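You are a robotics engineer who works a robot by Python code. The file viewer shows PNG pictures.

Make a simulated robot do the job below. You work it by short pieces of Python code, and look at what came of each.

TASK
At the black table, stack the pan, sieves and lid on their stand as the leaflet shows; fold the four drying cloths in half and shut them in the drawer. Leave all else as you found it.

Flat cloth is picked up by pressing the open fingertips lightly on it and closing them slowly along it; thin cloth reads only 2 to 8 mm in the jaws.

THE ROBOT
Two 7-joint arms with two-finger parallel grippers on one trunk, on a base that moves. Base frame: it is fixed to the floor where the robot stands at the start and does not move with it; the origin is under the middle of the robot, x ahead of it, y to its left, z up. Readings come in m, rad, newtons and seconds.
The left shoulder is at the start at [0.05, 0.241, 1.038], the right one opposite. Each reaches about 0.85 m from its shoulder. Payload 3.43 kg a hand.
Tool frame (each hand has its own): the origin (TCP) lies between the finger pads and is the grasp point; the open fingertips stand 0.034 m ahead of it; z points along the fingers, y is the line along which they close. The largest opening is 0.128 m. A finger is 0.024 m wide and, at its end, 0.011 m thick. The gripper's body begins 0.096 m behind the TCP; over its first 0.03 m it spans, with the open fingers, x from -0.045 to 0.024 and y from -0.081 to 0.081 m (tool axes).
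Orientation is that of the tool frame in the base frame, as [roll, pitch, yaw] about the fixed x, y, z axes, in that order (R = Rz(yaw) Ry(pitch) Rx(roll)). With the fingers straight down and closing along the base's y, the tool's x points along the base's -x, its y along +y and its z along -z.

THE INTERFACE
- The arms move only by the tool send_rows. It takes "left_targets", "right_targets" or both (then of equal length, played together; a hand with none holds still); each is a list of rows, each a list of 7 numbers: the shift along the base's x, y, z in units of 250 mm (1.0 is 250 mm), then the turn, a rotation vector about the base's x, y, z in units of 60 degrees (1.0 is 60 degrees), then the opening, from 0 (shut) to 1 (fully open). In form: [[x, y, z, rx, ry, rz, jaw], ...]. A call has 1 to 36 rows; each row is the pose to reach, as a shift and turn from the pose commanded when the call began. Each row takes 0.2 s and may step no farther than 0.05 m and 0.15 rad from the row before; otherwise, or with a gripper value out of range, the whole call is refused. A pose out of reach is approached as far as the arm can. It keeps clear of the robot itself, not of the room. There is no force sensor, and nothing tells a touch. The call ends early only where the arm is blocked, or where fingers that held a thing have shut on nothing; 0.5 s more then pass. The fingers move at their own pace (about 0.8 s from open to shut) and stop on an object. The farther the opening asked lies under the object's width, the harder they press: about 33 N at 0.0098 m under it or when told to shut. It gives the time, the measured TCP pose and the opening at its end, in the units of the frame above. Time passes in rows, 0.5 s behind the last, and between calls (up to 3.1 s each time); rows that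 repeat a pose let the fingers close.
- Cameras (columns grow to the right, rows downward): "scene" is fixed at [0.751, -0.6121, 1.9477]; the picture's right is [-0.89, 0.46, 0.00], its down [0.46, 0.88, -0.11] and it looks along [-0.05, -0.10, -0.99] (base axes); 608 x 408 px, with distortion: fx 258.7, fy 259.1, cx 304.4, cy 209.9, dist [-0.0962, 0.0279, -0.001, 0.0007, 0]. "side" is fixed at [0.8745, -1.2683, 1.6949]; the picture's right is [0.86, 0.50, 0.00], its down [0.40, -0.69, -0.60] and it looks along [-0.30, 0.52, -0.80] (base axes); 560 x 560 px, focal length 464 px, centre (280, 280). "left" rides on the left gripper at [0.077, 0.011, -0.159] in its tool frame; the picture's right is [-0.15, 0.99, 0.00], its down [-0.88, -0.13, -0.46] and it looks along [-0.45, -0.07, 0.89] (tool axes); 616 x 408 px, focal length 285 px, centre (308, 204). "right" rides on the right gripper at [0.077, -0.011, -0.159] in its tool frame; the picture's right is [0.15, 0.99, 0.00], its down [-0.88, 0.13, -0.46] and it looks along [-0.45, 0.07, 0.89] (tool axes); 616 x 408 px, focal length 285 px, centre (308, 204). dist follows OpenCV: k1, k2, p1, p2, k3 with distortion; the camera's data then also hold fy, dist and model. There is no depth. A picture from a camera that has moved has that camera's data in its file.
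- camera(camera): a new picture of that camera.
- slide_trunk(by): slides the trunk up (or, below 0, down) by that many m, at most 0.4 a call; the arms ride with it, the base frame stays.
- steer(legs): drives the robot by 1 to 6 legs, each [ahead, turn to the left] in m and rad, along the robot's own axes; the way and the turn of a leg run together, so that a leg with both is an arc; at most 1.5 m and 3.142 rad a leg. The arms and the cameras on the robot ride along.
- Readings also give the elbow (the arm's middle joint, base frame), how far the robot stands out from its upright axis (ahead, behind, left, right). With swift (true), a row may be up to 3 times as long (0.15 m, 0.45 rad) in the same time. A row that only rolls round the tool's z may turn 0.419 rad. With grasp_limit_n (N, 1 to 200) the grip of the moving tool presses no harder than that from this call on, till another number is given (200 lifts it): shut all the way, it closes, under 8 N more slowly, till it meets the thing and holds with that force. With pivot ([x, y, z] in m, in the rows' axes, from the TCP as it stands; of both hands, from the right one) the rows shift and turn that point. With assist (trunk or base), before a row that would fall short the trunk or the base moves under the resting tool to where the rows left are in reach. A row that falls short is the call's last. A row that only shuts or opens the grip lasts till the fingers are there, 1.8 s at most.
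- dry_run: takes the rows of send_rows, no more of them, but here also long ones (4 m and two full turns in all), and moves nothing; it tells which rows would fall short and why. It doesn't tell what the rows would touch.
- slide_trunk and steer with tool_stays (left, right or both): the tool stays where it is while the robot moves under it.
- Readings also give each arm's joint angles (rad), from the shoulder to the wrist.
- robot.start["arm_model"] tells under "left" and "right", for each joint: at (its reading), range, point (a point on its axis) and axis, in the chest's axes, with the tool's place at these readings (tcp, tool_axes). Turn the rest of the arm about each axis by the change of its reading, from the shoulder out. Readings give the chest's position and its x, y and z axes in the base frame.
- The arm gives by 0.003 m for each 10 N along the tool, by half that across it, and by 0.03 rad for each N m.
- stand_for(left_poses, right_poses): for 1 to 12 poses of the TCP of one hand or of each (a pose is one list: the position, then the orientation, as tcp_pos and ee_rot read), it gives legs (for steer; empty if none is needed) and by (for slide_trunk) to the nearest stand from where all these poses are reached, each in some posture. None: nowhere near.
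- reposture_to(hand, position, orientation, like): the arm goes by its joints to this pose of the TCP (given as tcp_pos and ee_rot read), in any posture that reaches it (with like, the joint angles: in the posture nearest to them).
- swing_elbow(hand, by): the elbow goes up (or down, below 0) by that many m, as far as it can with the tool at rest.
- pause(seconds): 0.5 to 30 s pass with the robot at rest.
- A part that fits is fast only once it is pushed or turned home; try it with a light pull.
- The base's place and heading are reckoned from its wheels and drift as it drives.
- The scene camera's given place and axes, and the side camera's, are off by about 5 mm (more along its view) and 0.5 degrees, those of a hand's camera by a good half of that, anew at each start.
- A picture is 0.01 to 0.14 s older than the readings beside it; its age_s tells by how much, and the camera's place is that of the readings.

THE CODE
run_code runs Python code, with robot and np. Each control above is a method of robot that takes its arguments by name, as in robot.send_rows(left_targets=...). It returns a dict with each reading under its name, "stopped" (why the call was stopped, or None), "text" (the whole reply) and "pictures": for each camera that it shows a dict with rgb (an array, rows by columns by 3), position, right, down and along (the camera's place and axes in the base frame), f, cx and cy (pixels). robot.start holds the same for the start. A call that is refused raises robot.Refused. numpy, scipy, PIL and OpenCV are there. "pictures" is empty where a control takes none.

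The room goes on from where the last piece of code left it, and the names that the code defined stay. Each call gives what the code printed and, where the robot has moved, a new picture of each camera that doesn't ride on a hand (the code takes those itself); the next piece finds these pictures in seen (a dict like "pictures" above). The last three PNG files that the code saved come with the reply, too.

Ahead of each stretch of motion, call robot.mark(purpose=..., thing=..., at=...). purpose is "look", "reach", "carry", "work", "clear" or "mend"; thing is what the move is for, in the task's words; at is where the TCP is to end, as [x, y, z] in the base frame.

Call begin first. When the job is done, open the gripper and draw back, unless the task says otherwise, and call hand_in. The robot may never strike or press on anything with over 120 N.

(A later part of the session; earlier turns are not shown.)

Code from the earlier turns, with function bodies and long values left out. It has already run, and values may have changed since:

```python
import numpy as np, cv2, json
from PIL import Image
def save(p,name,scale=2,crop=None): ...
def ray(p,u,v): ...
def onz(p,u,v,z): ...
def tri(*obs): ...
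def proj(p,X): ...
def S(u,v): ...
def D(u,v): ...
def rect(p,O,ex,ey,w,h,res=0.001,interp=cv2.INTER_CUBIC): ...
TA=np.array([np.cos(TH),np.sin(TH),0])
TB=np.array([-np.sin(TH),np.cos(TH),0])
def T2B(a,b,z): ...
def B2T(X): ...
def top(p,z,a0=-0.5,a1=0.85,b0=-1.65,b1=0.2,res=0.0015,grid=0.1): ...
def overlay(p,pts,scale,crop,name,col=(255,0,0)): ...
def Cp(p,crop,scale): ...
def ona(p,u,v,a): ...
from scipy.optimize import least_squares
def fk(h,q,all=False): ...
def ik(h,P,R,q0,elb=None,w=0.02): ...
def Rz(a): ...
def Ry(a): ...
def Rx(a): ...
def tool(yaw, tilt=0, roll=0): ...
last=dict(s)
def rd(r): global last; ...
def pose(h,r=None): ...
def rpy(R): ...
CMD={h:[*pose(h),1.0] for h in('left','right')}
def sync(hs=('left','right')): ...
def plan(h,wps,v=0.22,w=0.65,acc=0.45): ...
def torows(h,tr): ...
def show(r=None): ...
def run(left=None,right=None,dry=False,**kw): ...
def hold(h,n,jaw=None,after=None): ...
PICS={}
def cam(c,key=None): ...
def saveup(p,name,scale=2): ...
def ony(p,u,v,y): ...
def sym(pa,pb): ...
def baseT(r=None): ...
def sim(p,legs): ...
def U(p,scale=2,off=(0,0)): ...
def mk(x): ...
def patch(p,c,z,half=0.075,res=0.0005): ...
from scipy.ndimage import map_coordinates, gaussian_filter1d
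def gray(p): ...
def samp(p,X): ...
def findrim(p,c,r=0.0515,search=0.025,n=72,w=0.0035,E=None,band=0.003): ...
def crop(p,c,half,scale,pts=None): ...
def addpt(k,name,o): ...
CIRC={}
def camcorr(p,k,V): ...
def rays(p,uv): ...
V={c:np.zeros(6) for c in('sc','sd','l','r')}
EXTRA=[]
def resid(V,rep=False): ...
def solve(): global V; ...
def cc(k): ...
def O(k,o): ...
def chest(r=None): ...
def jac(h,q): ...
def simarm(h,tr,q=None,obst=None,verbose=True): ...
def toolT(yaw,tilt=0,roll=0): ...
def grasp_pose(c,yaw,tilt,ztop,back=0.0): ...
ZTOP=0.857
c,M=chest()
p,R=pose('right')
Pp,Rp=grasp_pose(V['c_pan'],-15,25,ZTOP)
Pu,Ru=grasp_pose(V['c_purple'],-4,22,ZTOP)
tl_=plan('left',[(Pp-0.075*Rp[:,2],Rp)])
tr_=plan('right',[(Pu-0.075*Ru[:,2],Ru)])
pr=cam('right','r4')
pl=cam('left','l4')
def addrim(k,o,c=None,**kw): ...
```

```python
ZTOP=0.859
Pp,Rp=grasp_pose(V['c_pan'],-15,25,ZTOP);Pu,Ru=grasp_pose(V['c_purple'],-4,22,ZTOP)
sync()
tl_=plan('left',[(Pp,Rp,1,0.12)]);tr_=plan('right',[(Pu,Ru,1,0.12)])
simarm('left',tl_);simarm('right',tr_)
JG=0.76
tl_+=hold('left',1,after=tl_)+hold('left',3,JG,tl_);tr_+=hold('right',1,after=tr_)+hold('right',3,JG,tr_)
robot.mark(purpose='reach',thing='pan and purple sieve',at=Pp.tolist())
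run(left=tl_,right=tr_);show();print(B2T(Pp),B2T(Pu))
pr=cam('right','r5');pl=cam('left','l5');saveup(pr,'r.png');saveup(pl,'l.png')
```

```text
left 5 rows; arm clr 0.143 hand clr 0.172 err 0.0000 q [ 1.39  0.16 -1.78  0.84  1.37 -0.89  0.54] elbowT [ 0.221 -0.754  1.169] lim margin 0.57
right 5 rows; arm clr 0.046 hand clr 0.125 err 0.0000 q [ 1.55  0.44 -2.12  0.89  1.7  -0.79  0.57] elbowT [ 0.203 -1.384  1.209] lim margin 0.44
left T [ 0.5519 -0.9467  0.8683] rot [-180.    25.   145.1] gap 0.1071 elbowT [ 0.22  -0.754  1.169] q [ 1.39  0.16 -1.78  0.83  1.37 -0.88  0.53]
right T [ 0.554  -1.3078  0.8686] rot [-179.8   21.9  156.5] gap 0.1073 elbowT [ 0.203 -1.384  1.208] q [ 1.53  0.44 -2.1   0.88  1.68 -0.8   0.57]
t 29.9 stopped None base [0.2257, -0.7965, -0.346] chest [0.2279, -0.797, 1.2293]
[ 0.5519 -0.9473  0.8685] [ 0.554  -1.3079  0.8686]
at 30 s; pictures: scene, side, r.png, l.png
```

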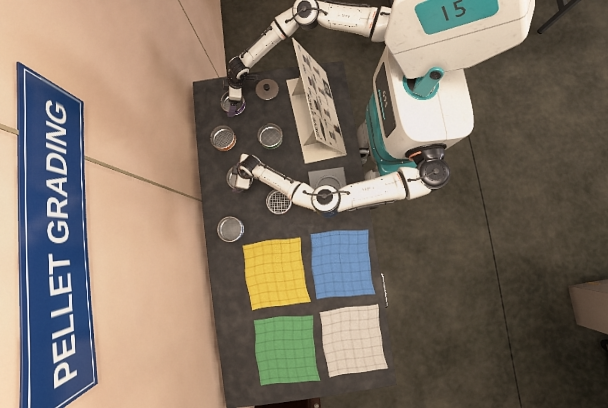

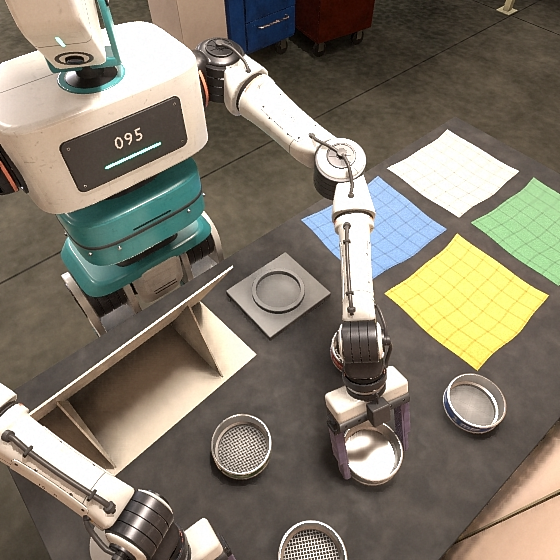

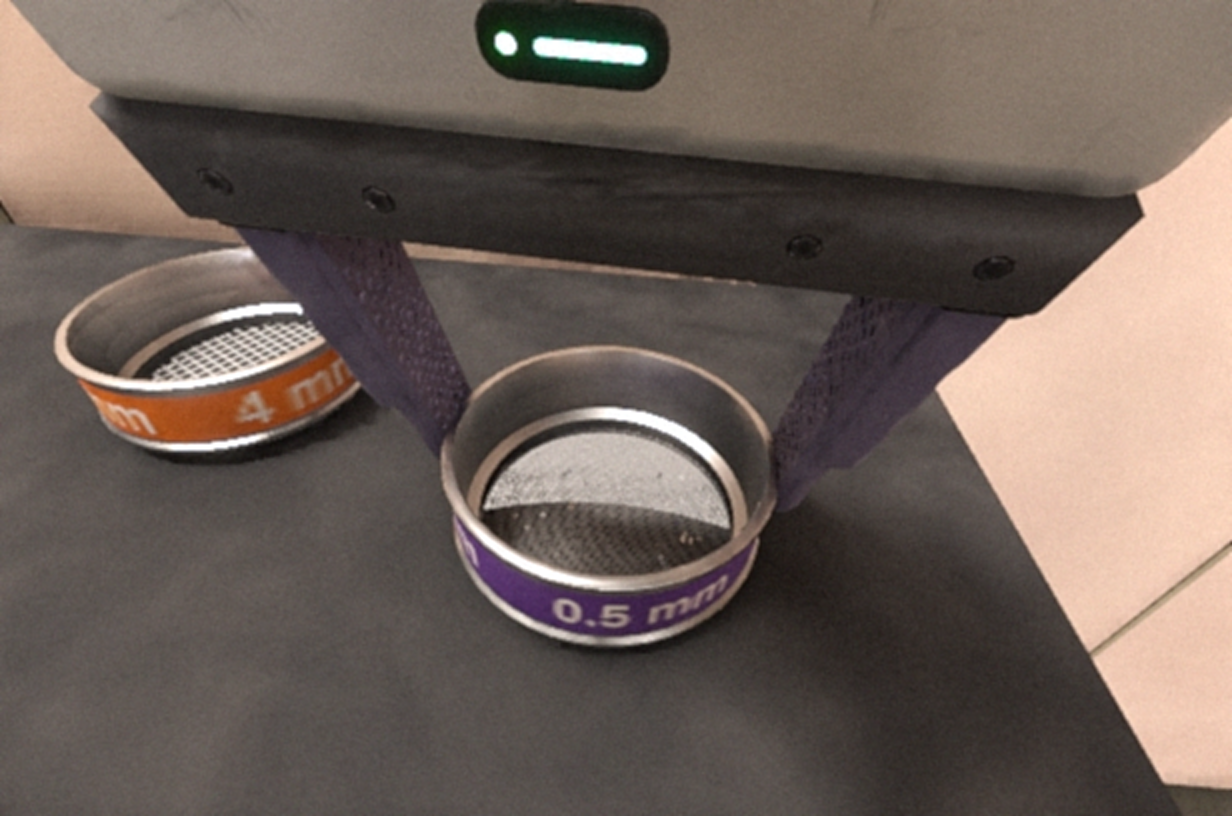

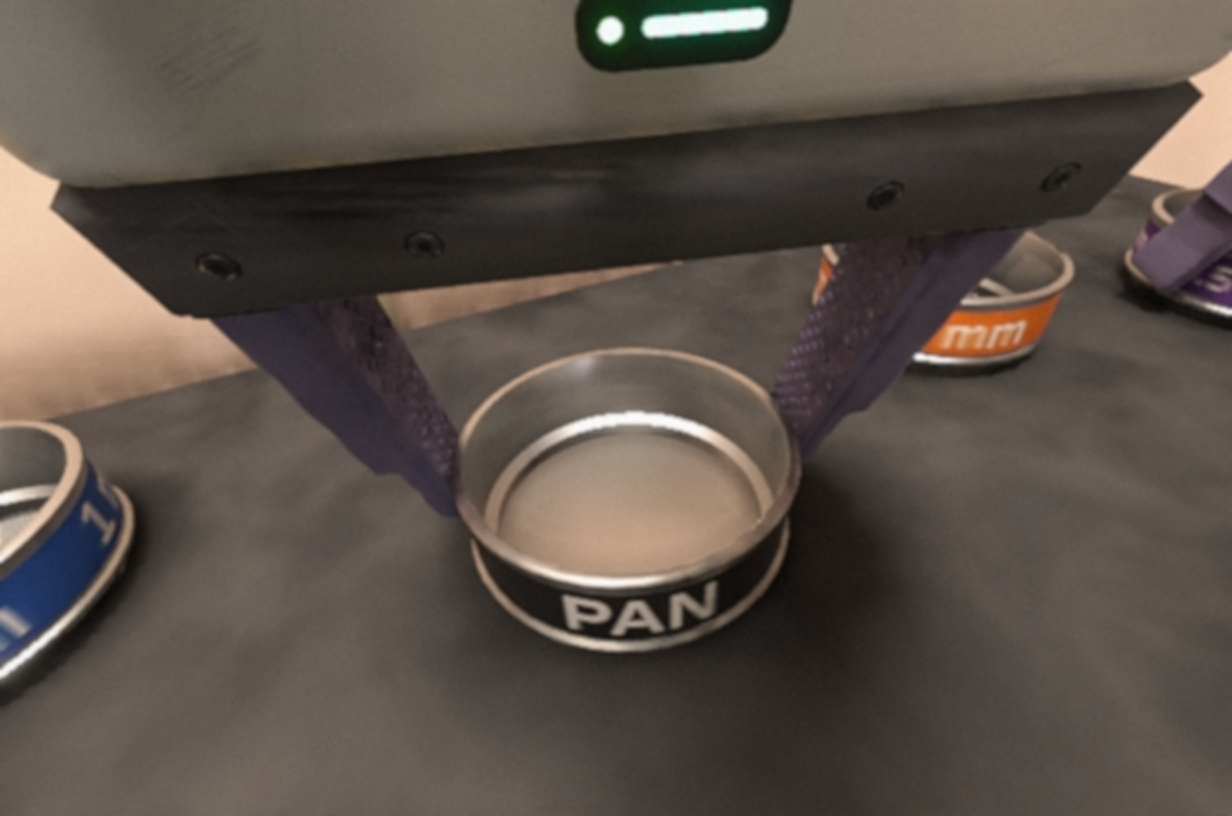

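```python
def fit3(p,c0,n0=(0,0,1),r=None,free_tilt=True,search=0.003):
    """3D circle of known radius from one picture"""
    r=r or RR;c=np.array(c0,float);n=np.array(n0,float)
    for it in range(2):
        e1=np.cross([0,1,0],n);e1/=np.linalg.norm(e1);e2=np.cross(n,e1)
        f=findrim(p,c,r=r,search=search if it==0 else 0,E=(e1,e2),n=120);uv=f[2];d=rays(p,uv)
        def res(x):
            nn=n+x[3]*e1+x[4]*e2;nn=nn/np.linalg.norm(nn);cc_=c+x[:3]
            t=((cc_-p['position'])@nn)/(d@nn);X=p['position']+d*t[:,None]
            return np.r_[(np.linalg.norm(X-cc_,axis=1)-r)*1000,x[3:]*(1 if free_tilt else 1e4)]
        x=least_squares(res,np.zeros(5),loss='soft_l1',f_scale=0.3,x_scale=0.001)
        c=c+x.x[:3];n=n+x.x[3]*e1+x.x[4]*e2;n/=np.linalg.norm(n)
    return c,n,len(uv),np.std(x.fun)
RR=V['rr'][0]
INH={}
for k,o,h in(('l5','pan','left'),('r5','purple','right')):
    p=cc(k);c0=np.r_[V['c_'+o],V['zr']]
    f=findrim(p,c0,r=RR,search=0.003,n=120);print(o,'plane fit',B2T(f[0]),f[1],len(f[2]),f[3])
    INH[o]=p['R'].T@(f[0]-p['tcp']);print('  in tool',INH[o])
    for ft in(False,True):
        c,n,m,e=fit3(p,c0,free_tilt=ft);print('  3d',B2T(c),n,m,e,'in tool',p['R'].T@(c-p['tcp']))
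CS=np.mean([V['p_s_'+k] for k in('nl','nr','fl','fr')],0);print('stand',B2T(np.r_[CS,0]))
def place_pose(o,c,zrim,R): return np.r_[c[:2],zrim]-R@INH[o]
Rs=toolT(-85,25);Ps=place_pose('pan',CS,V['zs'][0]+V['zr'][0]-V['zt'][0],Rs);print(B2T(Ps))
tl_=plan('left',[(Pp+[0,0,0.045]-0.008*TA,toolT(-17,25)),(T2B(0.43,-0.91,0.965),toolT(-45,25)),(Ps+0.075*TA-0.01*TB+[0,0,0.075],Rs)])
q=simarm('left',tl_);run(left=tl_,dry=True)
sv=CMD['left'];CMD['left']=list(tl_[-1]);t2=plan('left',[(Ps+[0,0,0.02],Rs),(Ps,Rs)]);CMD['left']=sv;simarm('left',t2,q);run(left=tl_+t2,dry=True)
```

```text
pan plane fit [ 0.5542 -0.9476  0.8584] 0.0525344507879401 72 0.21319562351560095
  in tool [ 0.0019 -0.0003  0.01  ]
  3d [ 0.5532 -0.9473  0.8593] [-0.  0.  1.] 72 0.20945390374322317 in tool [ 0.0025 -0.0002  0.0087]
  3d [ 0.5534 -0.9474  0.8591] [-0.0038  0.0002  1.    ] 72 0.17887113326401424 in tool [ 0.0024 -0.0003  0.009 ]
purple plane fit [ 0.5532 -1.3076  0.8584] 0.05194475168017779 102 0.31410959951504136
  in tool [0.0046 0.0002 0.0091]
  3d [ 0.5536 -1.3077  0.8579] [0. 0. 1.] 102 0.32117646489443674 in tool [0.0043 0.0002 0.0098]
  3d [ 0.5533 -1.3076  0.8584] [0.0059 0.0005 1.    ] 103 0.3167686754150612 in tool [0.0044 0.0002 0.0092]
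stand [ 0.1724 -0.8509  0.    ]
[ 0.1725 -0.8485  0.8846]
left 13 rows; arm clr 0.146 hand clr 0.075 err 0.0000 q [ 1.56  1.12 -1.75  2.14  1.67 -1.02 -0.52] elbowT [ 0.071 -0.515  1.223] lim margin 0.37
13 rows; every row is in reach
left 6 rows; arm clr 0.192 hand clr 0.106 err 0.0000 q [ 1.38  1.24 -1.9   2.32  1.35 -0.84 -0.42] elbowT [ 0.034 -0.498  1.201] lim margin 0.20
19 rows; every row is in reach
at 30 s; pictures: scene, side
```

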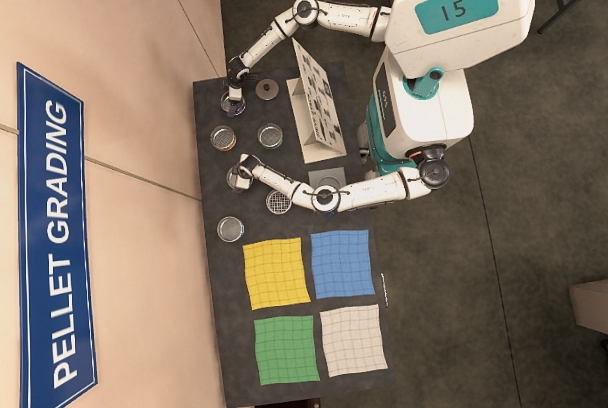

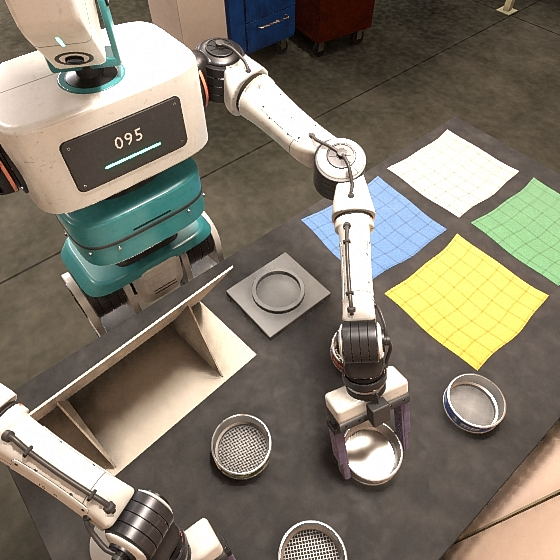

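```python
robot.mark(purpose='carry',thing='pan',at=Ps.tolist())
run(left=tl_);show()
pl=cam('left','l6');cam('side','sd6');saveup(pl,'l.png')
Image.fromarray(np.hstack([patch(cc(k),(0.1724,-0.8509),0.8445,0.1,0.0004) for k in('l6','sd6')])).save('a.png')
```

```text
left T [ 0.2473 -0.8581  0.96  ] rot [179.9  25.1  75.6] gap 0.1071 elbowT [ 0.07  -0.514  1.221] q [ 1.55  1.12 -1.74  2.15  1.67 -1.03 -0.52]
right T [ 0.5538 -1.3074  0.8686] rot [-179.8   21.9  156.5] gap 0.1073 elbowT [ 0.203 -1.384  1.207] q [ 1.54  0.44 -2.1   0.89  1.68 -0.8   0.58]
t 33.0 stopped None base [0.2257, -0.7965, -0.346] chest [0.228, -0.7969, 1.2275]
at 33 s; pictures: scene, side, l.png, a.png
```

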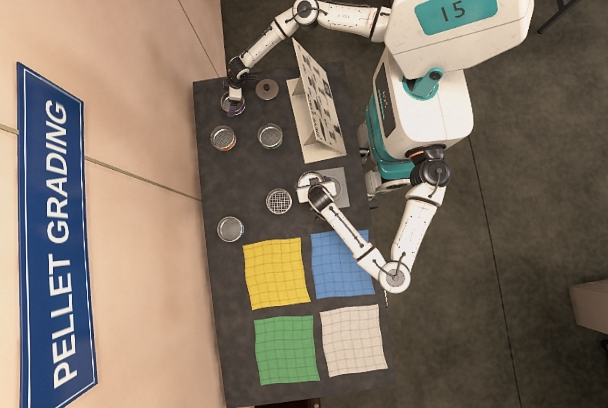

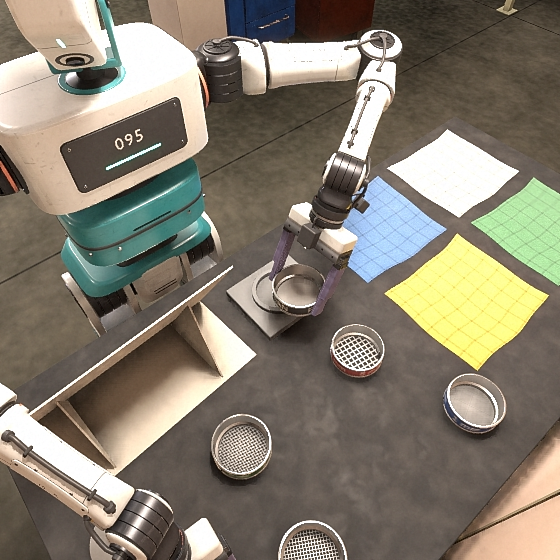

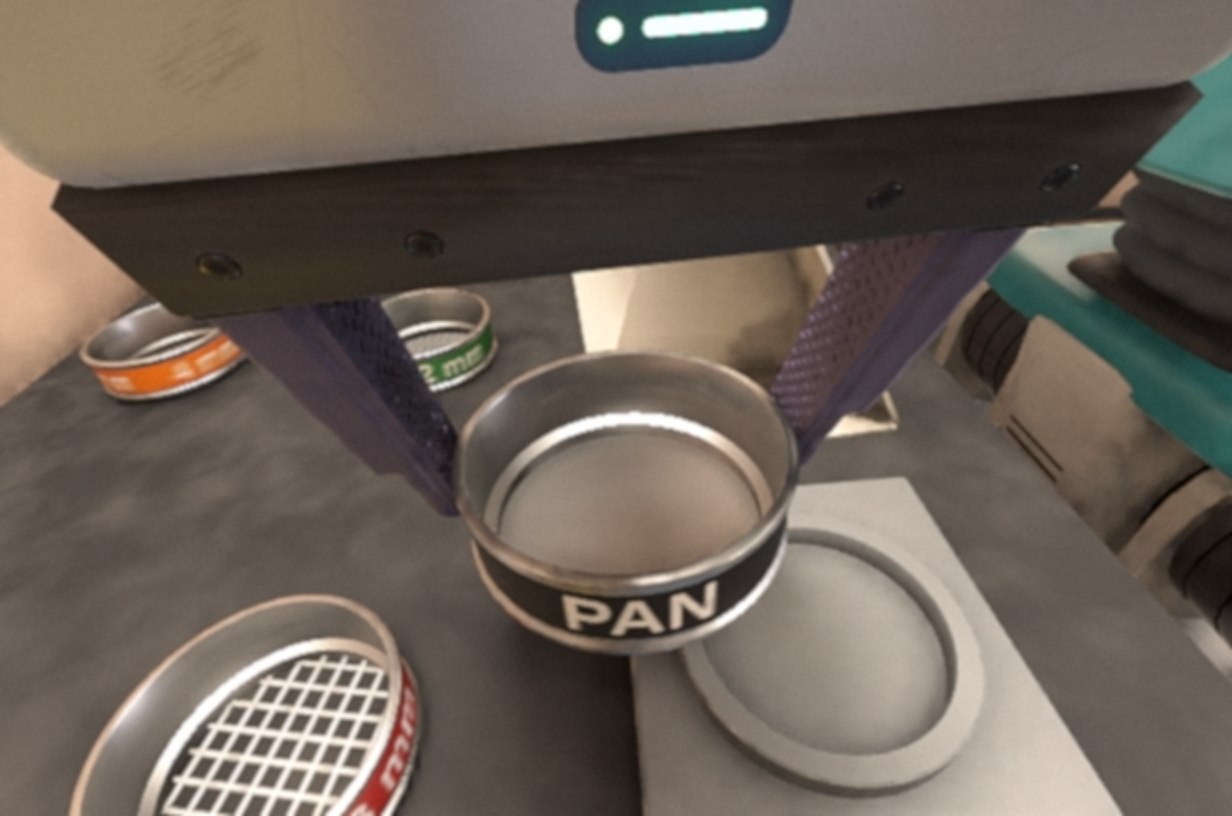

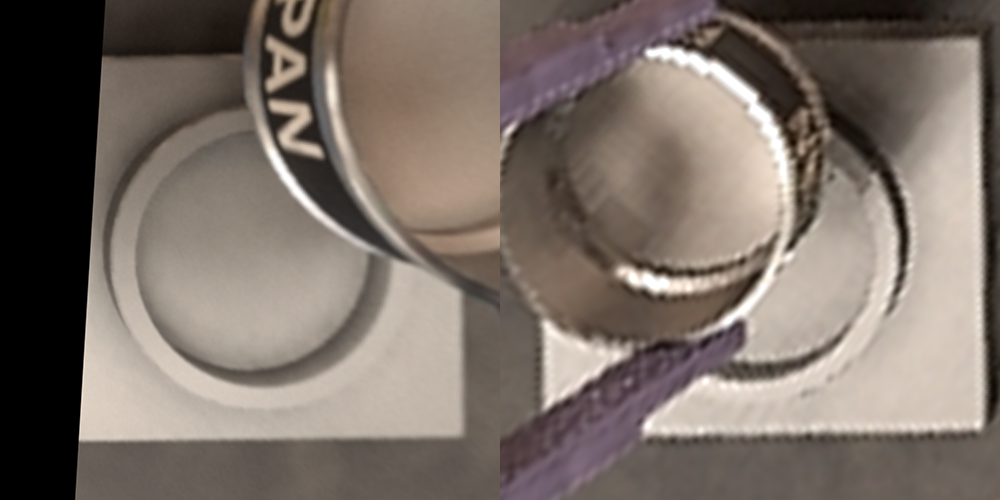

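```python
def findedge(p,c,r,sign=1,n=90,band=0.004,thr=1.0,sig=2.5,mask=None):
    th=np.arange(n)*2*np.pi/n;dirs=np.column_stack([np.cos(th),np.sin(th),0*th]);c=np.array(c,float)
    for it in range(3):
        rs=np.arange(-0.008,0.00801,0.00025);prof=samp(p,c+(r+rs)[None,:,None]*dirs[:,None,:]);pts=[]
        for i in range(n):
            if np.isnan(prof[i]).any() or (mask and not mask(dirs[i])): continue
            g=sign*gaussian_filter1d(prof[i],sig,order=1);ok=np.abs(rs)<=band;j=np.argmax(np.where(ok,g,-1e9))
            if abs(rs[j])>=band-1e-6 or g[j]<thr: continue
            pts.append(c+(r+rs[j])*dirs[i])
        pts=np.array(pts)
        res=least_squares(lambda x:(np.linalg.norm(pts[:,:2]-c[:2]-x[:2],axis=1)-x[2])*1000,[0,0,r],loss='cauchy',f_scale=0.3)
        c[:2]+=res.x[:2];r=res.x[2];band=max(0.002,band*0.7)
    good=np.abs(res.fun)<0.7
    return c,r,proj(p,pts[good]),float(np.std(res.fun[good]))
ims=[]
for k,c0 in(('l6',(0.169,-0.856)),('l2',(0.175,-0.851)),('r2',(0.175,-0.848)),('sd0',(0.172,-0.85))):
    p=cc(k);f=findedge(p,T2B(*c0,0.8445),0.0505);print(k,B2T(f[0]),f[1],len(f[2]),f[3]);CIRC[k,'ring']=f[2]
    im=patch(p,(0.1724,-0.8509),0.8445,0.08,0.0004)
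    for u,v in f[2]:
        t=B2T(onz(p,u,v,0.8445));cv2.circle(im,(int((-0.8509+.08-t[1])/.0004),int((0.1724+.08-t[0])/.0004)),1,(255,0,0),-1)
    ims.append(im)
Image.fromarray(np.hstack(ims)).save('a.png')
V['c_ring']=np.r_[CS,0.8445,0.0505]
addpt('l6','s_nr',U(PICS['l6'])(905,477))
for o in('red','orange','green'): addrim('l6',o)
addrim('r5','orange');addrim('l5','blue')
solve()
p=cc('l6');c,n,m,e=fit3(p,p['tcp']+p['R']@INH['pan']);print('pan in tool',p['R'].T@(c-p['tcp']),n,m,e)
```

```text
l6 [ 0.1692 -0.8561  0.8445] 0.05134481394522003 68 0.1713664044935675
l2 [ 0.1745 -0.8514  0.8445] 0.050715914538786946 89 0.24542971403841982
r2 [ 0.1747 -0.8485  0.8445] 0.05086677201654314 62 0.2600660336441084
sd0 [ 0.1708 -0.8502  0.8445] 0.05076341914827182 69 0.2947440148200569
l6 red [ 0.3921 -0.8248  0.8584] d(mm) [-2.7 -1.8  0. ] 0.0522 42 0.26
l6 orange [ 0.6117 -1.1435  0.8584] d(mm) [-1.4 -1.8  0. ] 0.0515 33 0.44
l6 green [ 0.3976 -1.1244  0.8584] d(mm) [-2.9 -2.5  0. ] 0.0526 21 0.39
r5 orange [ 0.6104 -1.1436  0.8584] d(mm) [-2.7 -1.4  0. ] 0.0518 43 0.36
l5 blue [ 0.6151 -0.7274  0.8584] d(mm) [0.6 2.5 0. ] 0.0541 16 0.13
sc [ 0.0012 -0.0006 -0.0046  0.0001 -0.005   0.0034] +- [0.0035 0.0029 0.0017 0.0024 0.0031 0.0018]
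sd [-0.0015  0.0039 -0.0094 -0.0011 -0.0044  0.0009] +- [0.002  0.0018 0.0013 0.0016 0.0018 0.0017]
l [ 0.0031  0.0019  0.0008 -0.0005 -0.0025 -0.0033] +- [0.0002 0.0006 0.0006 0.0004 0.0005 0.0004]
r [-0.0027  0.0003 -0.0047 -0.0028  0.0095 -0.0035] +- [0.0002 0.0006 0.0006 0.0005 0.0005 0.0006]
st0 [0.0081 0.0222 0.0158] +- [0.0009 0.0007 0.0016]
st2 [-0.0022  0.0039  0.0063] +- [0.0004 0.0003 0.001 ]
zt [0.82] +- [0.001]
zs [0.8375] +- [0.0011]
zr [0.8603] +- [0.0008]
rr [0.0522] +- [0.]
gt [0.0111 0.0648 0.033 ] +- [0.0002 0.0003 0.0015]
gs [ 0.0222  0.0297  0.0541 -0.1058] +- [0.0008 0.0004 0.0008 0.0011]
c_pan [ 0.5523 -0.9475] [] +- [0.0003 0.0002]
c_red [ 0.3919 -0.8222] [] +- [0.0002 0.0002]
c_green [ 0.3977 -1.1212] [] +- [0.0002 0.0002]
c_purple [ 0.5531 -1.308 ] [] +- [0.0003 0.0003]
c_blue [ 0.6131 -0.7289] [] +- [0.0002 0.0002]
c_orange [ 0.6105 -1.1415] [] +- [0.0003 0.0002]
c_ring [ 0.1701 -0.852 ] [0.8501 0.0505] +- [0.0002 0.0003 0.0009 0.0001]
  big ('pt', 'r1', 's_fl') [-1.5  1.8]
  big ('pt', 'l2', 'y_nr') [2.7 0.3]
  big ('pt', 'r2', 'b_fr') [-1.  -1.6]
  big ('pt', 'r2', 'y_fl') [-2.6 -0.1]
  big ('c', 'r3', 'purple') 0.6532379008430493
  big ('c', 'r4', 'orange') 1.0122156951826784
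  big ('c', 'l4', 'purple') 0.6893222082581675
  big ('c', 'l6', 'orange') 0.6849202478770369
  big ('c', 'r5', 'orange') 1.428797975087506
  big ('c', 'l5', 'blue') 0.9367681069542017
  big ('tip', 'right') [-1.   0.5 -0.9  1.  -2.1 -0.  -0.7 -2.4]
pan in tool [0.0034 0.0004 0.0053] [ 0.0085 -0.001   1.    ] 61 0.34352413229795764
at 33 s; pictures: a.png
```

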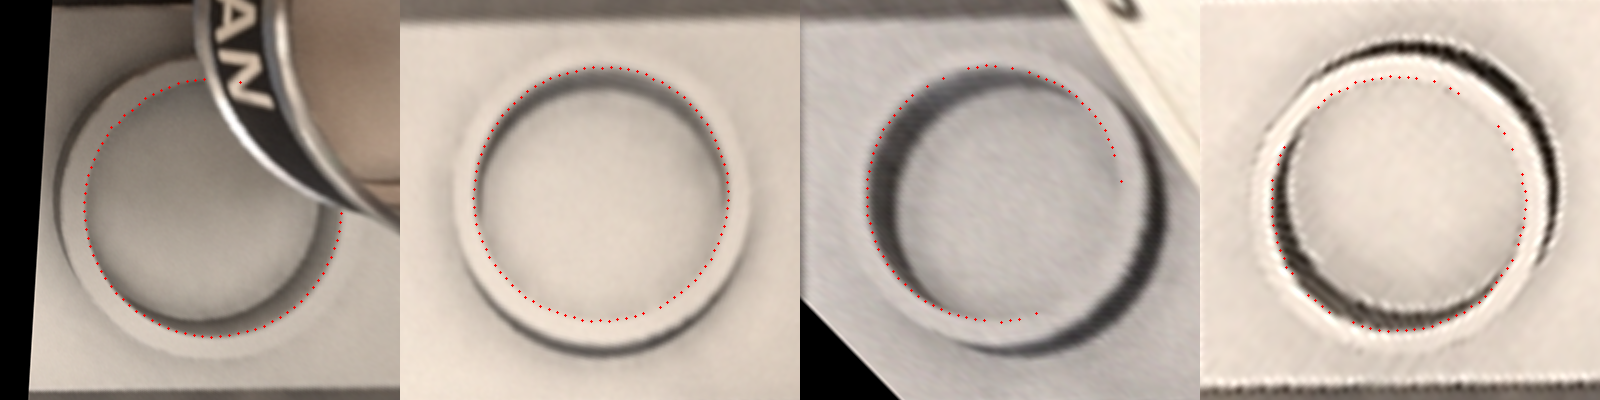

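```python
for k in[('r5','orange'),('l5','blue'),('l6','orange'),('l4','purple'),('l6','green')]: CIRC.pop(k,None)
HELD={}  # (pic,obj)->(uv,tcp,R)
def addheld(k,o,h,posek=None,**kw):
    p=cc(k);ph=PICS[posek or k];c0=ph['tcp']+ph['R']@V['h_'+o]
    f=findrim(p,c0,r=RR,search=kw.pop('search',0.004),n=120,**kw)
    print(k,o,'d(mm)',np.round(B2T(f[0])-B2T(c0),4)*1000,round(f[1],4),len(f[2]),round(f[3],2));HELD[k,o]=(f[2],ph['tcp'],ph['R'])
def heldres(V,C):
    out={}
    for (k,o),(uv,P,R) in HELD.items():
        p=C[k] if k in C else camcorr(PICS[k],k,V);c=P+R@V['h_'+o];d=rays(p,uv)
        t=(c[2]-p['position'][2])/d[:,2];X=p['position']+d*t[:,None]
        out['c',k,'held '+o]=(np.linalg.norm(X[:,:2]-c[:2],axis=1)-V['rr'][0])/t*p['f']/0.35*np.sqrt(6/len(uv))*(0.5 if k[0] in'lr' else 1)
    for o,k in GRIP.items():
        ph=PICS[k];c=ph['tcp']+ph['R']@V['h_'+o];fw=np.cross(ph['R'][:,1],[0,0,1])
        out['grip',o]=np.array([(c[2]-V['zr'][0])/.0007,((c[:2]-V['c_'+o])@fw[:2])/.0007,V['h_'+o][1]/.0005])
    return out
EXTRA[:]=[heldres];GRIP={'pan':'l5','purple':'r5'}
V['h_pan']=np.array([0.003,0,0.007]);V['h_purple']=np.array([0.005,0,0.007])
addheld('l5','pan','left');addheld('l6','pan','left');addheld('sd6','pan','left','l6');addheld('r5','purple','right')
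solve()
th=np.linspace(0,2*np.pi,73);circ=lambda c,r:np.array(c)+r*np.column_stack([np.cos(th),np.sin(th),0*th])
ph=PICS['l6'];overlay(cc('sd6'),[circ(ph['tcp']+ph['R']@V['h_pan'],RR),circ(V['c_ring'][:3],V['c_ring'][3])],8,(235,235,345,345),'a.png')
```

```text
l5 pan d(mm) [-0.1 -0.3  0. ] 0.0524 72 0.21
l6 pan d(mm) [-0.1 -0.5  0. ] 0.0527 61 0.39
sd6 pan d(mm) [-0.5 -1.4  0. ] 0.052 64 0.47
r5 purple d(mm) [0.2 0.1 0. ] 0.0523 101 0.32
sc [ 0.0012 -0.0001 -0.0041 -0.0004 -0.0056  0.0023] +- [0.0035 0.0029 0.0017 0.0024 0.0031 0.0018]
sd [ 0.0021  0.0042 -0.0097 -0.0006 -0.0066  0.0013] +- [0.002  0.0018 0.0013 0.0016 0.0018 0.0016]
l [ 0.003   0.0018  0.0008 -0.0011 -0.0019 -0.0033] +- [0.0002 0.0006 0.0006 0.0005 0.0005 0.0005]
r [-0.0026 -0.0001 -0.0041 -0.0038  0.01   -0.0042] +- [0.0002 0.0006 0.0006 0.0005 0.0005 0.0006]
st0 [0.0072 0.0215 0.0149] +- [0.001  0.0008 0.0017]
st2 [-0.0026  0.004   0.0056] +- [0.0004 0.0003 0.0011]
zt [0.8201] +- [0.001]
zs [0.8375] +- [0.0012]
zr [0.8603] +- [0.0009]
rr [0.0523] +- [0.0001]
gt [0.0111 0.0647 0.0329] +- [0.0002 0.0004 0.0015]
gs [ 0.023   0.0293  0.0533 -0.1063] +- [0.0008 0.0004 0.0007 0.0011]
c_pan [ 0.5524 -0.9476] [] +- [0.0003 0.0002]
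c_red [ 0.3919 -0.8222] [] +- [0.0002 0.0002]
c_green [ 0.3979 -1.1212] [] +- [0.0002 0.0003]
c_purple [ 0.5532 -1.3075] [] +- [0.0003 0.0003]
c_blue [ 0.6132 -0.7292] [] +- [0.0003 0.0002]
c_orange [ 0.611  -1.1409] [] +- [0.0003 0.0002]
c_ring [ 0.1701 -0.8521] [0.8501 0.0505] +- [0.0002 0.0003 0.0009 0.0001]
h_pan [ 0.0027 -0.0001  0.0071] +- [0.0004 0.0002 0.0008]
h_purple [0.0047 0.0003 0.0075] +- [0.0005 0.0003 0.001 ]
  big ('pt', 'r1', 's_fl') [-1.5  1.8]
  big ('pt', 'l2', 'y_nr') [2.6 0.3]
  big ('pt', 'r2', 'y_fl') [-2.7 -0. ]
  big ('tip', 'right') [-2.   0.5 -1.9  1.2 -2.3  0.3 -1.  -2. ]
at 33 s; pictures: a.png
```

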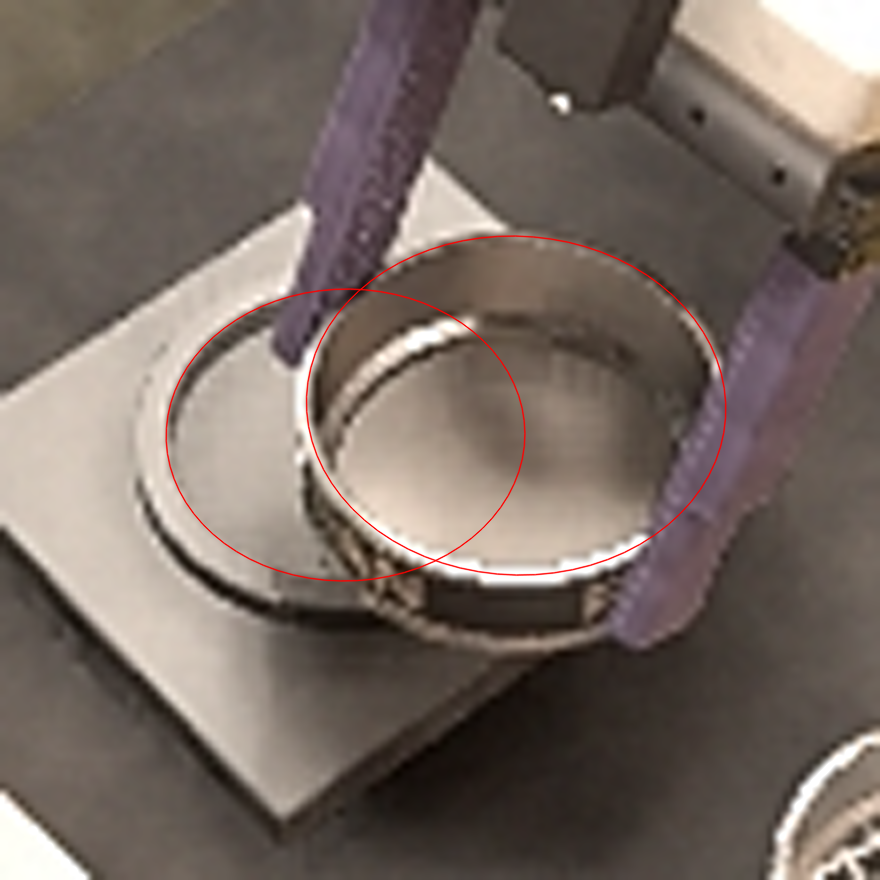

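```python
INH['pan']=V['h_pan'];CS=V['c_ring'][:2].copy()
Rs=toolT(-85,25);Ps=place_pose('pan',CS,0.8805,Rs);print(B2T(Ps))
sync(['left'])
tl_=plan('left',[(Ps+[0,0,0.04]+0.008*TA,Rs,None,0.12),(Ps+[0,0,0.022],Rs,None,0.06),(Ps,Rs,None,0.025)],acc=0.25)
robot.mark(purpose='carry',thing='pan',at=Ps.tolist())
run(left=tl_);show();print('dev mm',(pose('left')[0]-Ps)*1000,len(tl_))
pl=cam('left','l7');cam('side','sd7');saveup(pl,'l.png')
ph=pl;overlay(cc('sd7'),[circ(ph['tcp']+ph['R']@V['h_pan'],RR)],8,(225,230,335,340),'a.png')
p=cc('l7');c,n,m,e=fit3(p,p['tcp']+p['R']@INH['pan']);print('pan in tool',p['R'].T@(c-p['tcp']),n,m,e,B2T(c))
```

```text
[ 0.1701 -0.8516  0.888 ]
left T [ 0.1708 -0.8519  0.8895] rot [-180.    25.    75.1] gap 0.1071 elbowT [ 0.035 -0.499  1.201] q [ 1.4   1.23 -1.9   2.33  1.35 -0.85 -0.41]
right T [ 0.5538 -1.3074  0.8686] rot [-179.8   21.9  156.5] gap 0.1073 elbowT [ 0.203 -1.384  1.207] q [ 1.53  0.44 -2.1   0.88  1.68 -0.8   0.58]
t 35.6 stopped None base [0.2257, -0.7965, -0.346] chest [0.2277, -0.7968, 1.2281]
dev mm [ 0.5257 -0.6035  1.4581] 12
pan in tool [ 0.0029 -0.0007  0.0065] [ 0.0057 -0.0077  1.    ] 46 0.3135967624201425 [ 0.1702 -0.8521  0.8824]
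at 36 s; pictures: scene, side, l.png, a.png
```

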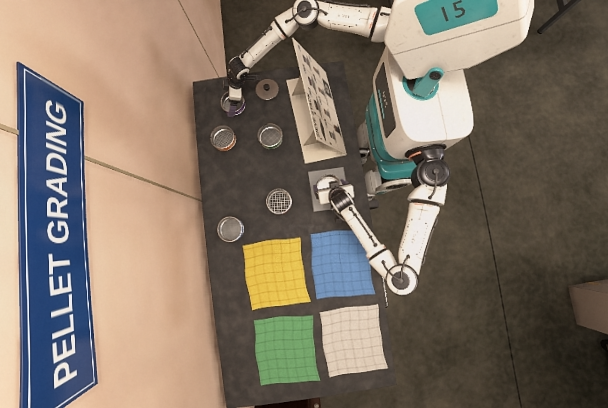

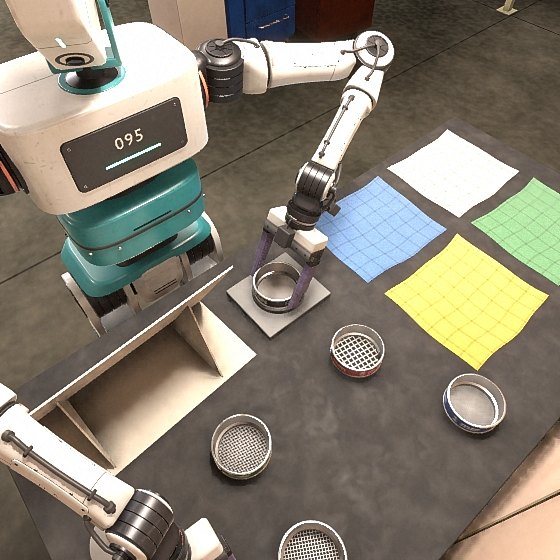

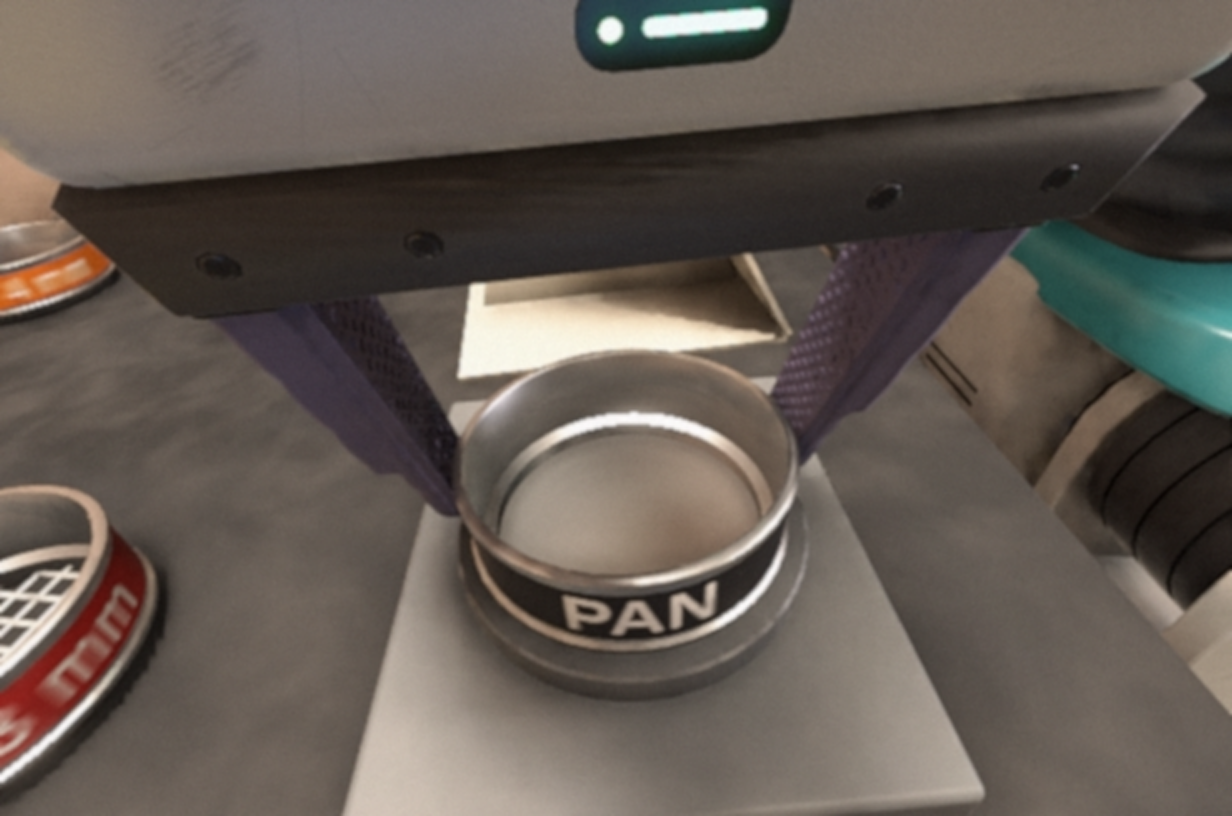

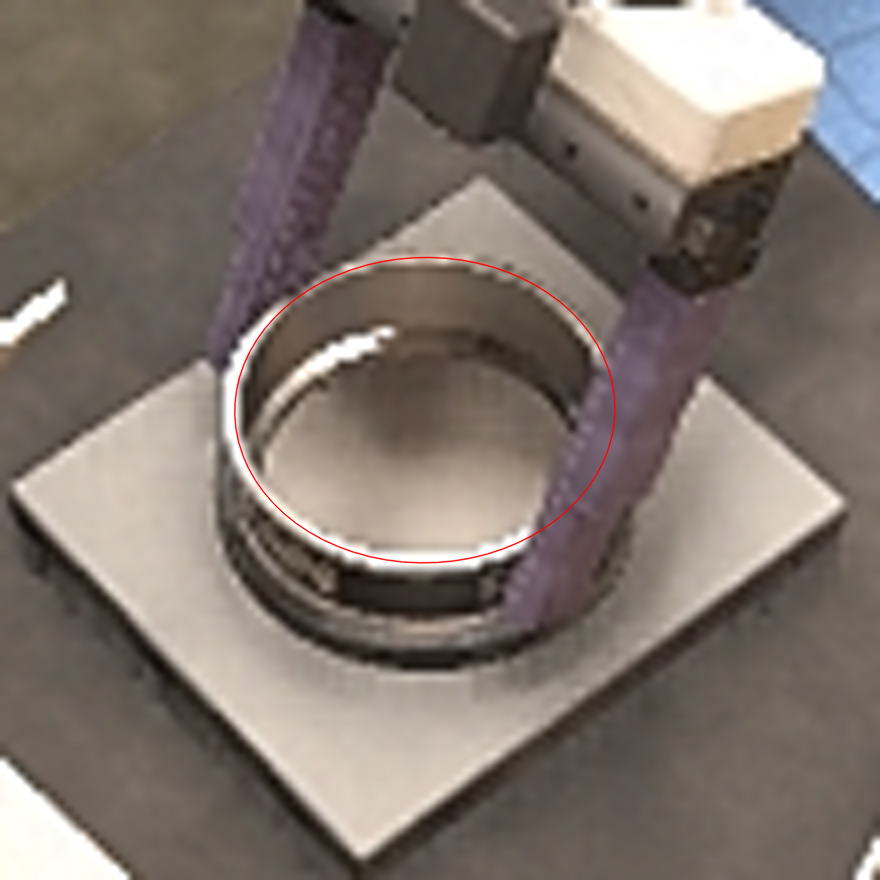

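```python
p=cc('l7');cp=p['tcp']+p['R']@INH['pan']
def profile_img(p,c,r,zs,angs):
    # unroll cylinder
    A_,Z_=np.meshgrid(angs,zs);X=np.stack([c[0]+r*np.cos(A_),c[1]+r*np.sin(A_),Z_],-1)
    q=proj(p,X.reshape(-1,3)).astype(np.float32)
    return cv2.remap(np.ascontiguousarray(p['rgb']),q[:,0].reshape(A_.shape),q[:,1].reshape(A_.shape),cv2.INTER_CUBIC)
def unroll(p,c,r,z1,z0,res=0.0002,span=1.2):
    a0=np.arctan2(*(p['position']-c)[[1,0]]);zs=np.arange(z1,z0,-res)
    im=profile_img(p,c,r,zs,a0+np.linspace(-span,span,500));im=(255*(im/255.)**0.75).astype(np.uint8)
    for z in np.arange(np.ceil(z0/.005)*.005,z1,.005):
        y=int(round((z1-z)/res));cv2.line(im,(0,y),(12,y),(255,0,0));cv2.line(im,(245,y),(255,y),(255,0,0))
        if round(z*1000)%10==0: cv2.putText(im,'%.3f'%z,(14,y+4),0,0.4,(255,255,0))
    return im
Image.fromarray(np.hstack([unroll(p,cp,0.0535,0.89,0.82),unroll(p,np.r_[CS,0],0.0605,0.89,0.82),unroll(p,np.r_[V['c_red'],0],0.0535,0.875,0.805)])).save('a.png')
```

```text
Traceback (most recent call last):
  File "code29", line 15, in <module>
    Image.fromarray(np.hstack([unroll(p,cp,0.0535,0.89,0.82),unroll(p,np.r_[CS,0],0.0605,0.89,0.82),unroll(p,np.r_[V['c_red'],0],0.0535,0.875,0.805)])).save('a.png')
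                    ~~~~~~~~~^^^^^^^^^^^^^^^^^^^^^^^^^^^^^^^^^^^^^^^^^^^^^^^^^^^^^^^^^^^^^^^^^^^^^^^^^^^^^^^^^^^^^^^^^^^^^^^^^^^^^^^^^^^^^^^^^^^^^^^^^
ValueError: all the input array dimensions except for the concatenation axis must match exactly, but along dimension 0, the array at index 0 has size 351 and the array at index 2 has size 350
at 36 s; pictures: none, as the robot has not moved
```

```python
def hs(L):
    h=min(i.shape[0] for i in L);return np.hstack([i[:h] for i in L])
Image.fromarray(hs([unroll(p,cp,0.0535,0.89,0.82),unroll(p,np.r_[CS,0],0.0605,0.89,0.82),unroll(p,np.r_[V['c_red'],0],0.0535,0.875,0.805)])).save('a.png')
```

```text
at 36 s; pictures: a.png
```

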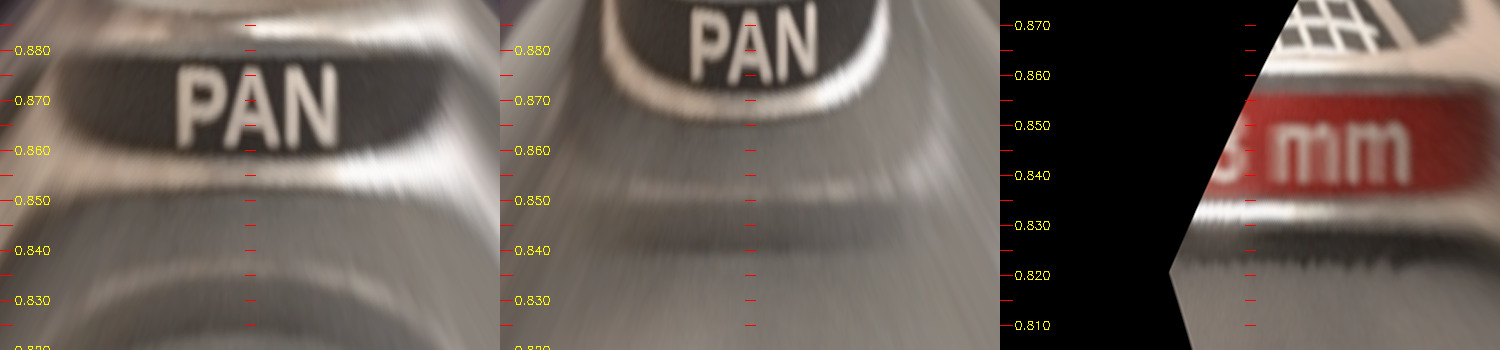

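```python
def chain(h,pre,wps,**kw):
    sv=CMD[h]
    if pre: CMD[h]=list(pre[-1])
    t=plan(h,wps,**kw);CMD[h]=sv;return list(pre)+t
def armpts(h,tr):
    c,M=chest();q=np.array(last[h+'_joint angles']);out=[]
    for x in tr:
        q=simarm(h,[x],q,verbose=False);W=fk(h,q,True)[2]@M.T+c;P,R,_=x;sy=1 if h=='left' else -1
        pts=[(a+t*(b-a),r) for a,b,r in[(W[1],W[3],.058),(W[3],W[5],.052),(W[5],P+R@[0,0,-.11],.048),(P+R@[-.01,-.07,-.115],P+R@[-.01,.07,-.115],.04),(P+R@[.08,.011*sy,-.165],P+R@[0,0,-.18],.025),(P+R@[0,.07,.03],P+R@[0,.075,-.1],.014),(P+R@[0,-.07,.03],P+R@[0,-.075,-.1],.014)] for t in np.linspace(0,1,6)]
        out.append((np.array([a for a,b in pts]),np.array([b for a,b in pts])))
    return out
def between(tl,tr):
    n=max(len(tl),len(tr));a=armpts('left',tl+[tl[-1]]*(n-len(tl)));b=armpts('right',tr+[tr[-1]]*(n-len(tr)))
    d=[(np.linalg.norm(x[0][:,None]-y[0][None],axis=2)-x[1][:,None]-y[1][None]).min() for x,y in zip(a,b)]
    print('arm-arm min %.3f at row %d of %d'%(min(d),np.argmin(d),n))
ZTOP=0.861;PITCH=0.0305;ZR=V['zr'][0]
P,R,_=CMD['left']
tl_=[(P-[0,0,0.0015],R,JG)]*2+[(P-[0,0,0.0015],R,1.0)]*2
Pb,Rb=grasp_pose(V['c_blue'],3,32,ZTOP)
tl_=chain('left',tl_,[(P-0.055*R[:,2]+[0,0,0.01],R,1,0.15),(T2B(0.36,-0.77,0.985),toolT(-40,28)),(Pb-0.07*Rb[:,2],Rb),(Pb,Rb,1,0.1)])
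tl_+=hold('left',1,after=tl_)+hold('left',3,JG,tl_)
simarm('left',tl_)
INH['purple']=V['h_purple'];Rs=toolT(58,22);Ps=place_pose('purple',CS,ZR+0.02+PITCH,Rs);print(B2T(Ps))
P,R,_=CMD['right']
tr_=chain('right',hold('right',5),[(P+[0,0,0.06]-0.015*TA,R),(T2B(0.46,-1.16,1.04),toolT(14,22)),(T2B(0.35,-0.91,1.07),toolT(42,22)),(Ps+[0,0,0.12]+0.035*TA+0.012*TB,Rs),(Ps+[0,0,0.05],Rs,None,0.12)])
q=simarm('right',tr_);simarm('right',chain('right',tr_,[(Ps,Rs)])[len(tr_):],q);between(tl_,tr_)
run(left=tl_,right=tr_,dry=True)
```

```text
left 29 rows; arm clr 0.189 hand clr 0.112 err 0.0000 q [ 1.34  0.42 -1.71  0.69  1.36 -0.75  0.47] elbowT [ 0.201 -0.677  1.16 ] lim margin 0.65
[ 0.1712 -0.8509  0.9196]
right 27 rows; arm clr 0.045 hand clr 0.029 err 0.0000 q [ 1.95 -0.22 -1.94  1.84  1.45 -0.85  1.14] elbowT [ 0.196 -1.18   1.332] lim margin 0.18
right 4 rows; arm clr 0.070 hand clr 0.029 err 0.0000 q [ 1.86 -0.28 -2.05  1.81  1.31 -0.79  1.23] elbowT [ 0.2   -1.165  1.304] lim margin 0.12
arm-arm min 0.039 at row 23 of 29
29 rows; every row is in reach
at 36 s; pictures: scene, side
```

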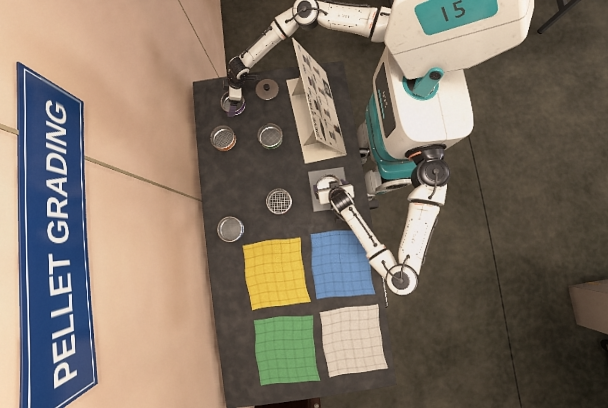

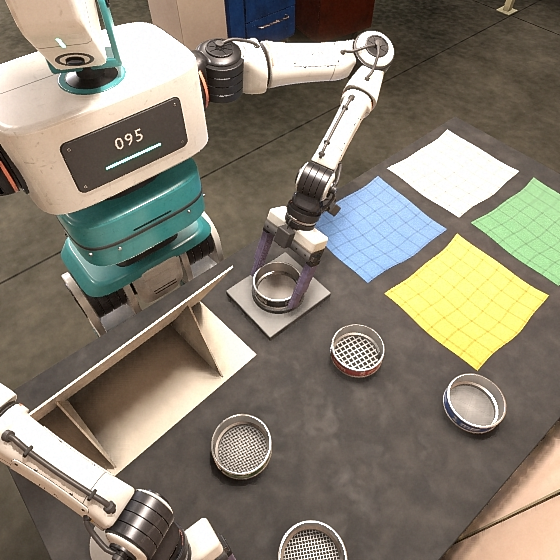

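```python
robot.mark(purpose='reach',thing='blue sieve (after letting go of the pan)',at=Pb.tolist())
run(left=tl_);show();print(B2T(Pb))
pl=cam('left','l8');cam('side','sd8');cam('scene','sc8');saveup(pl,'l.png')
f=findrim(cc('sd8'),np.r_[CS,ZR+0.02],r=RR,search=0.004,n=120);print('pan by side',B2T(f[0]),f[1],len(f[2]),f[3],'ring',B2T(np.r_[CS,0]))
overlay(cc('sd8'),[circ(np.r_[CS,ZR+0.02],RR)],8,(225,230,335,340),'a.png')
```

```text
left T [ 0.6066 -0.7295  0.8693] rot [180.   31.7 163.1] gap 0.1069 elbowT [ 0.201 -0.678  1.157] q [ 1.34  0.42 -1.68  0.68  1.36 -0.76  0.45]
right T [ 0.5539 -1.3076  0.8686] rot [-179.8   21.9  156.5] gap 0.1073 elbowT [ 0.203 -1.384  1.209] q [ 1.54  0.44 -2.12  0.89  1.7  -0.8   0.57]
t 42.5 stopped None base [0.2257, -0.7965, -0.346] chest [0.228, -0.7968, 1.2272]
[ 0.6065 -0.7296  0.8697]
pan by side [ 0.1697 -0.8527  0.8803] 0.052319605356803946 61 0.32023099152679835 ring [ 0.1701 -0.8521  0.    ]
at 43 s; pictures: scene, side, l.png, a.png
```

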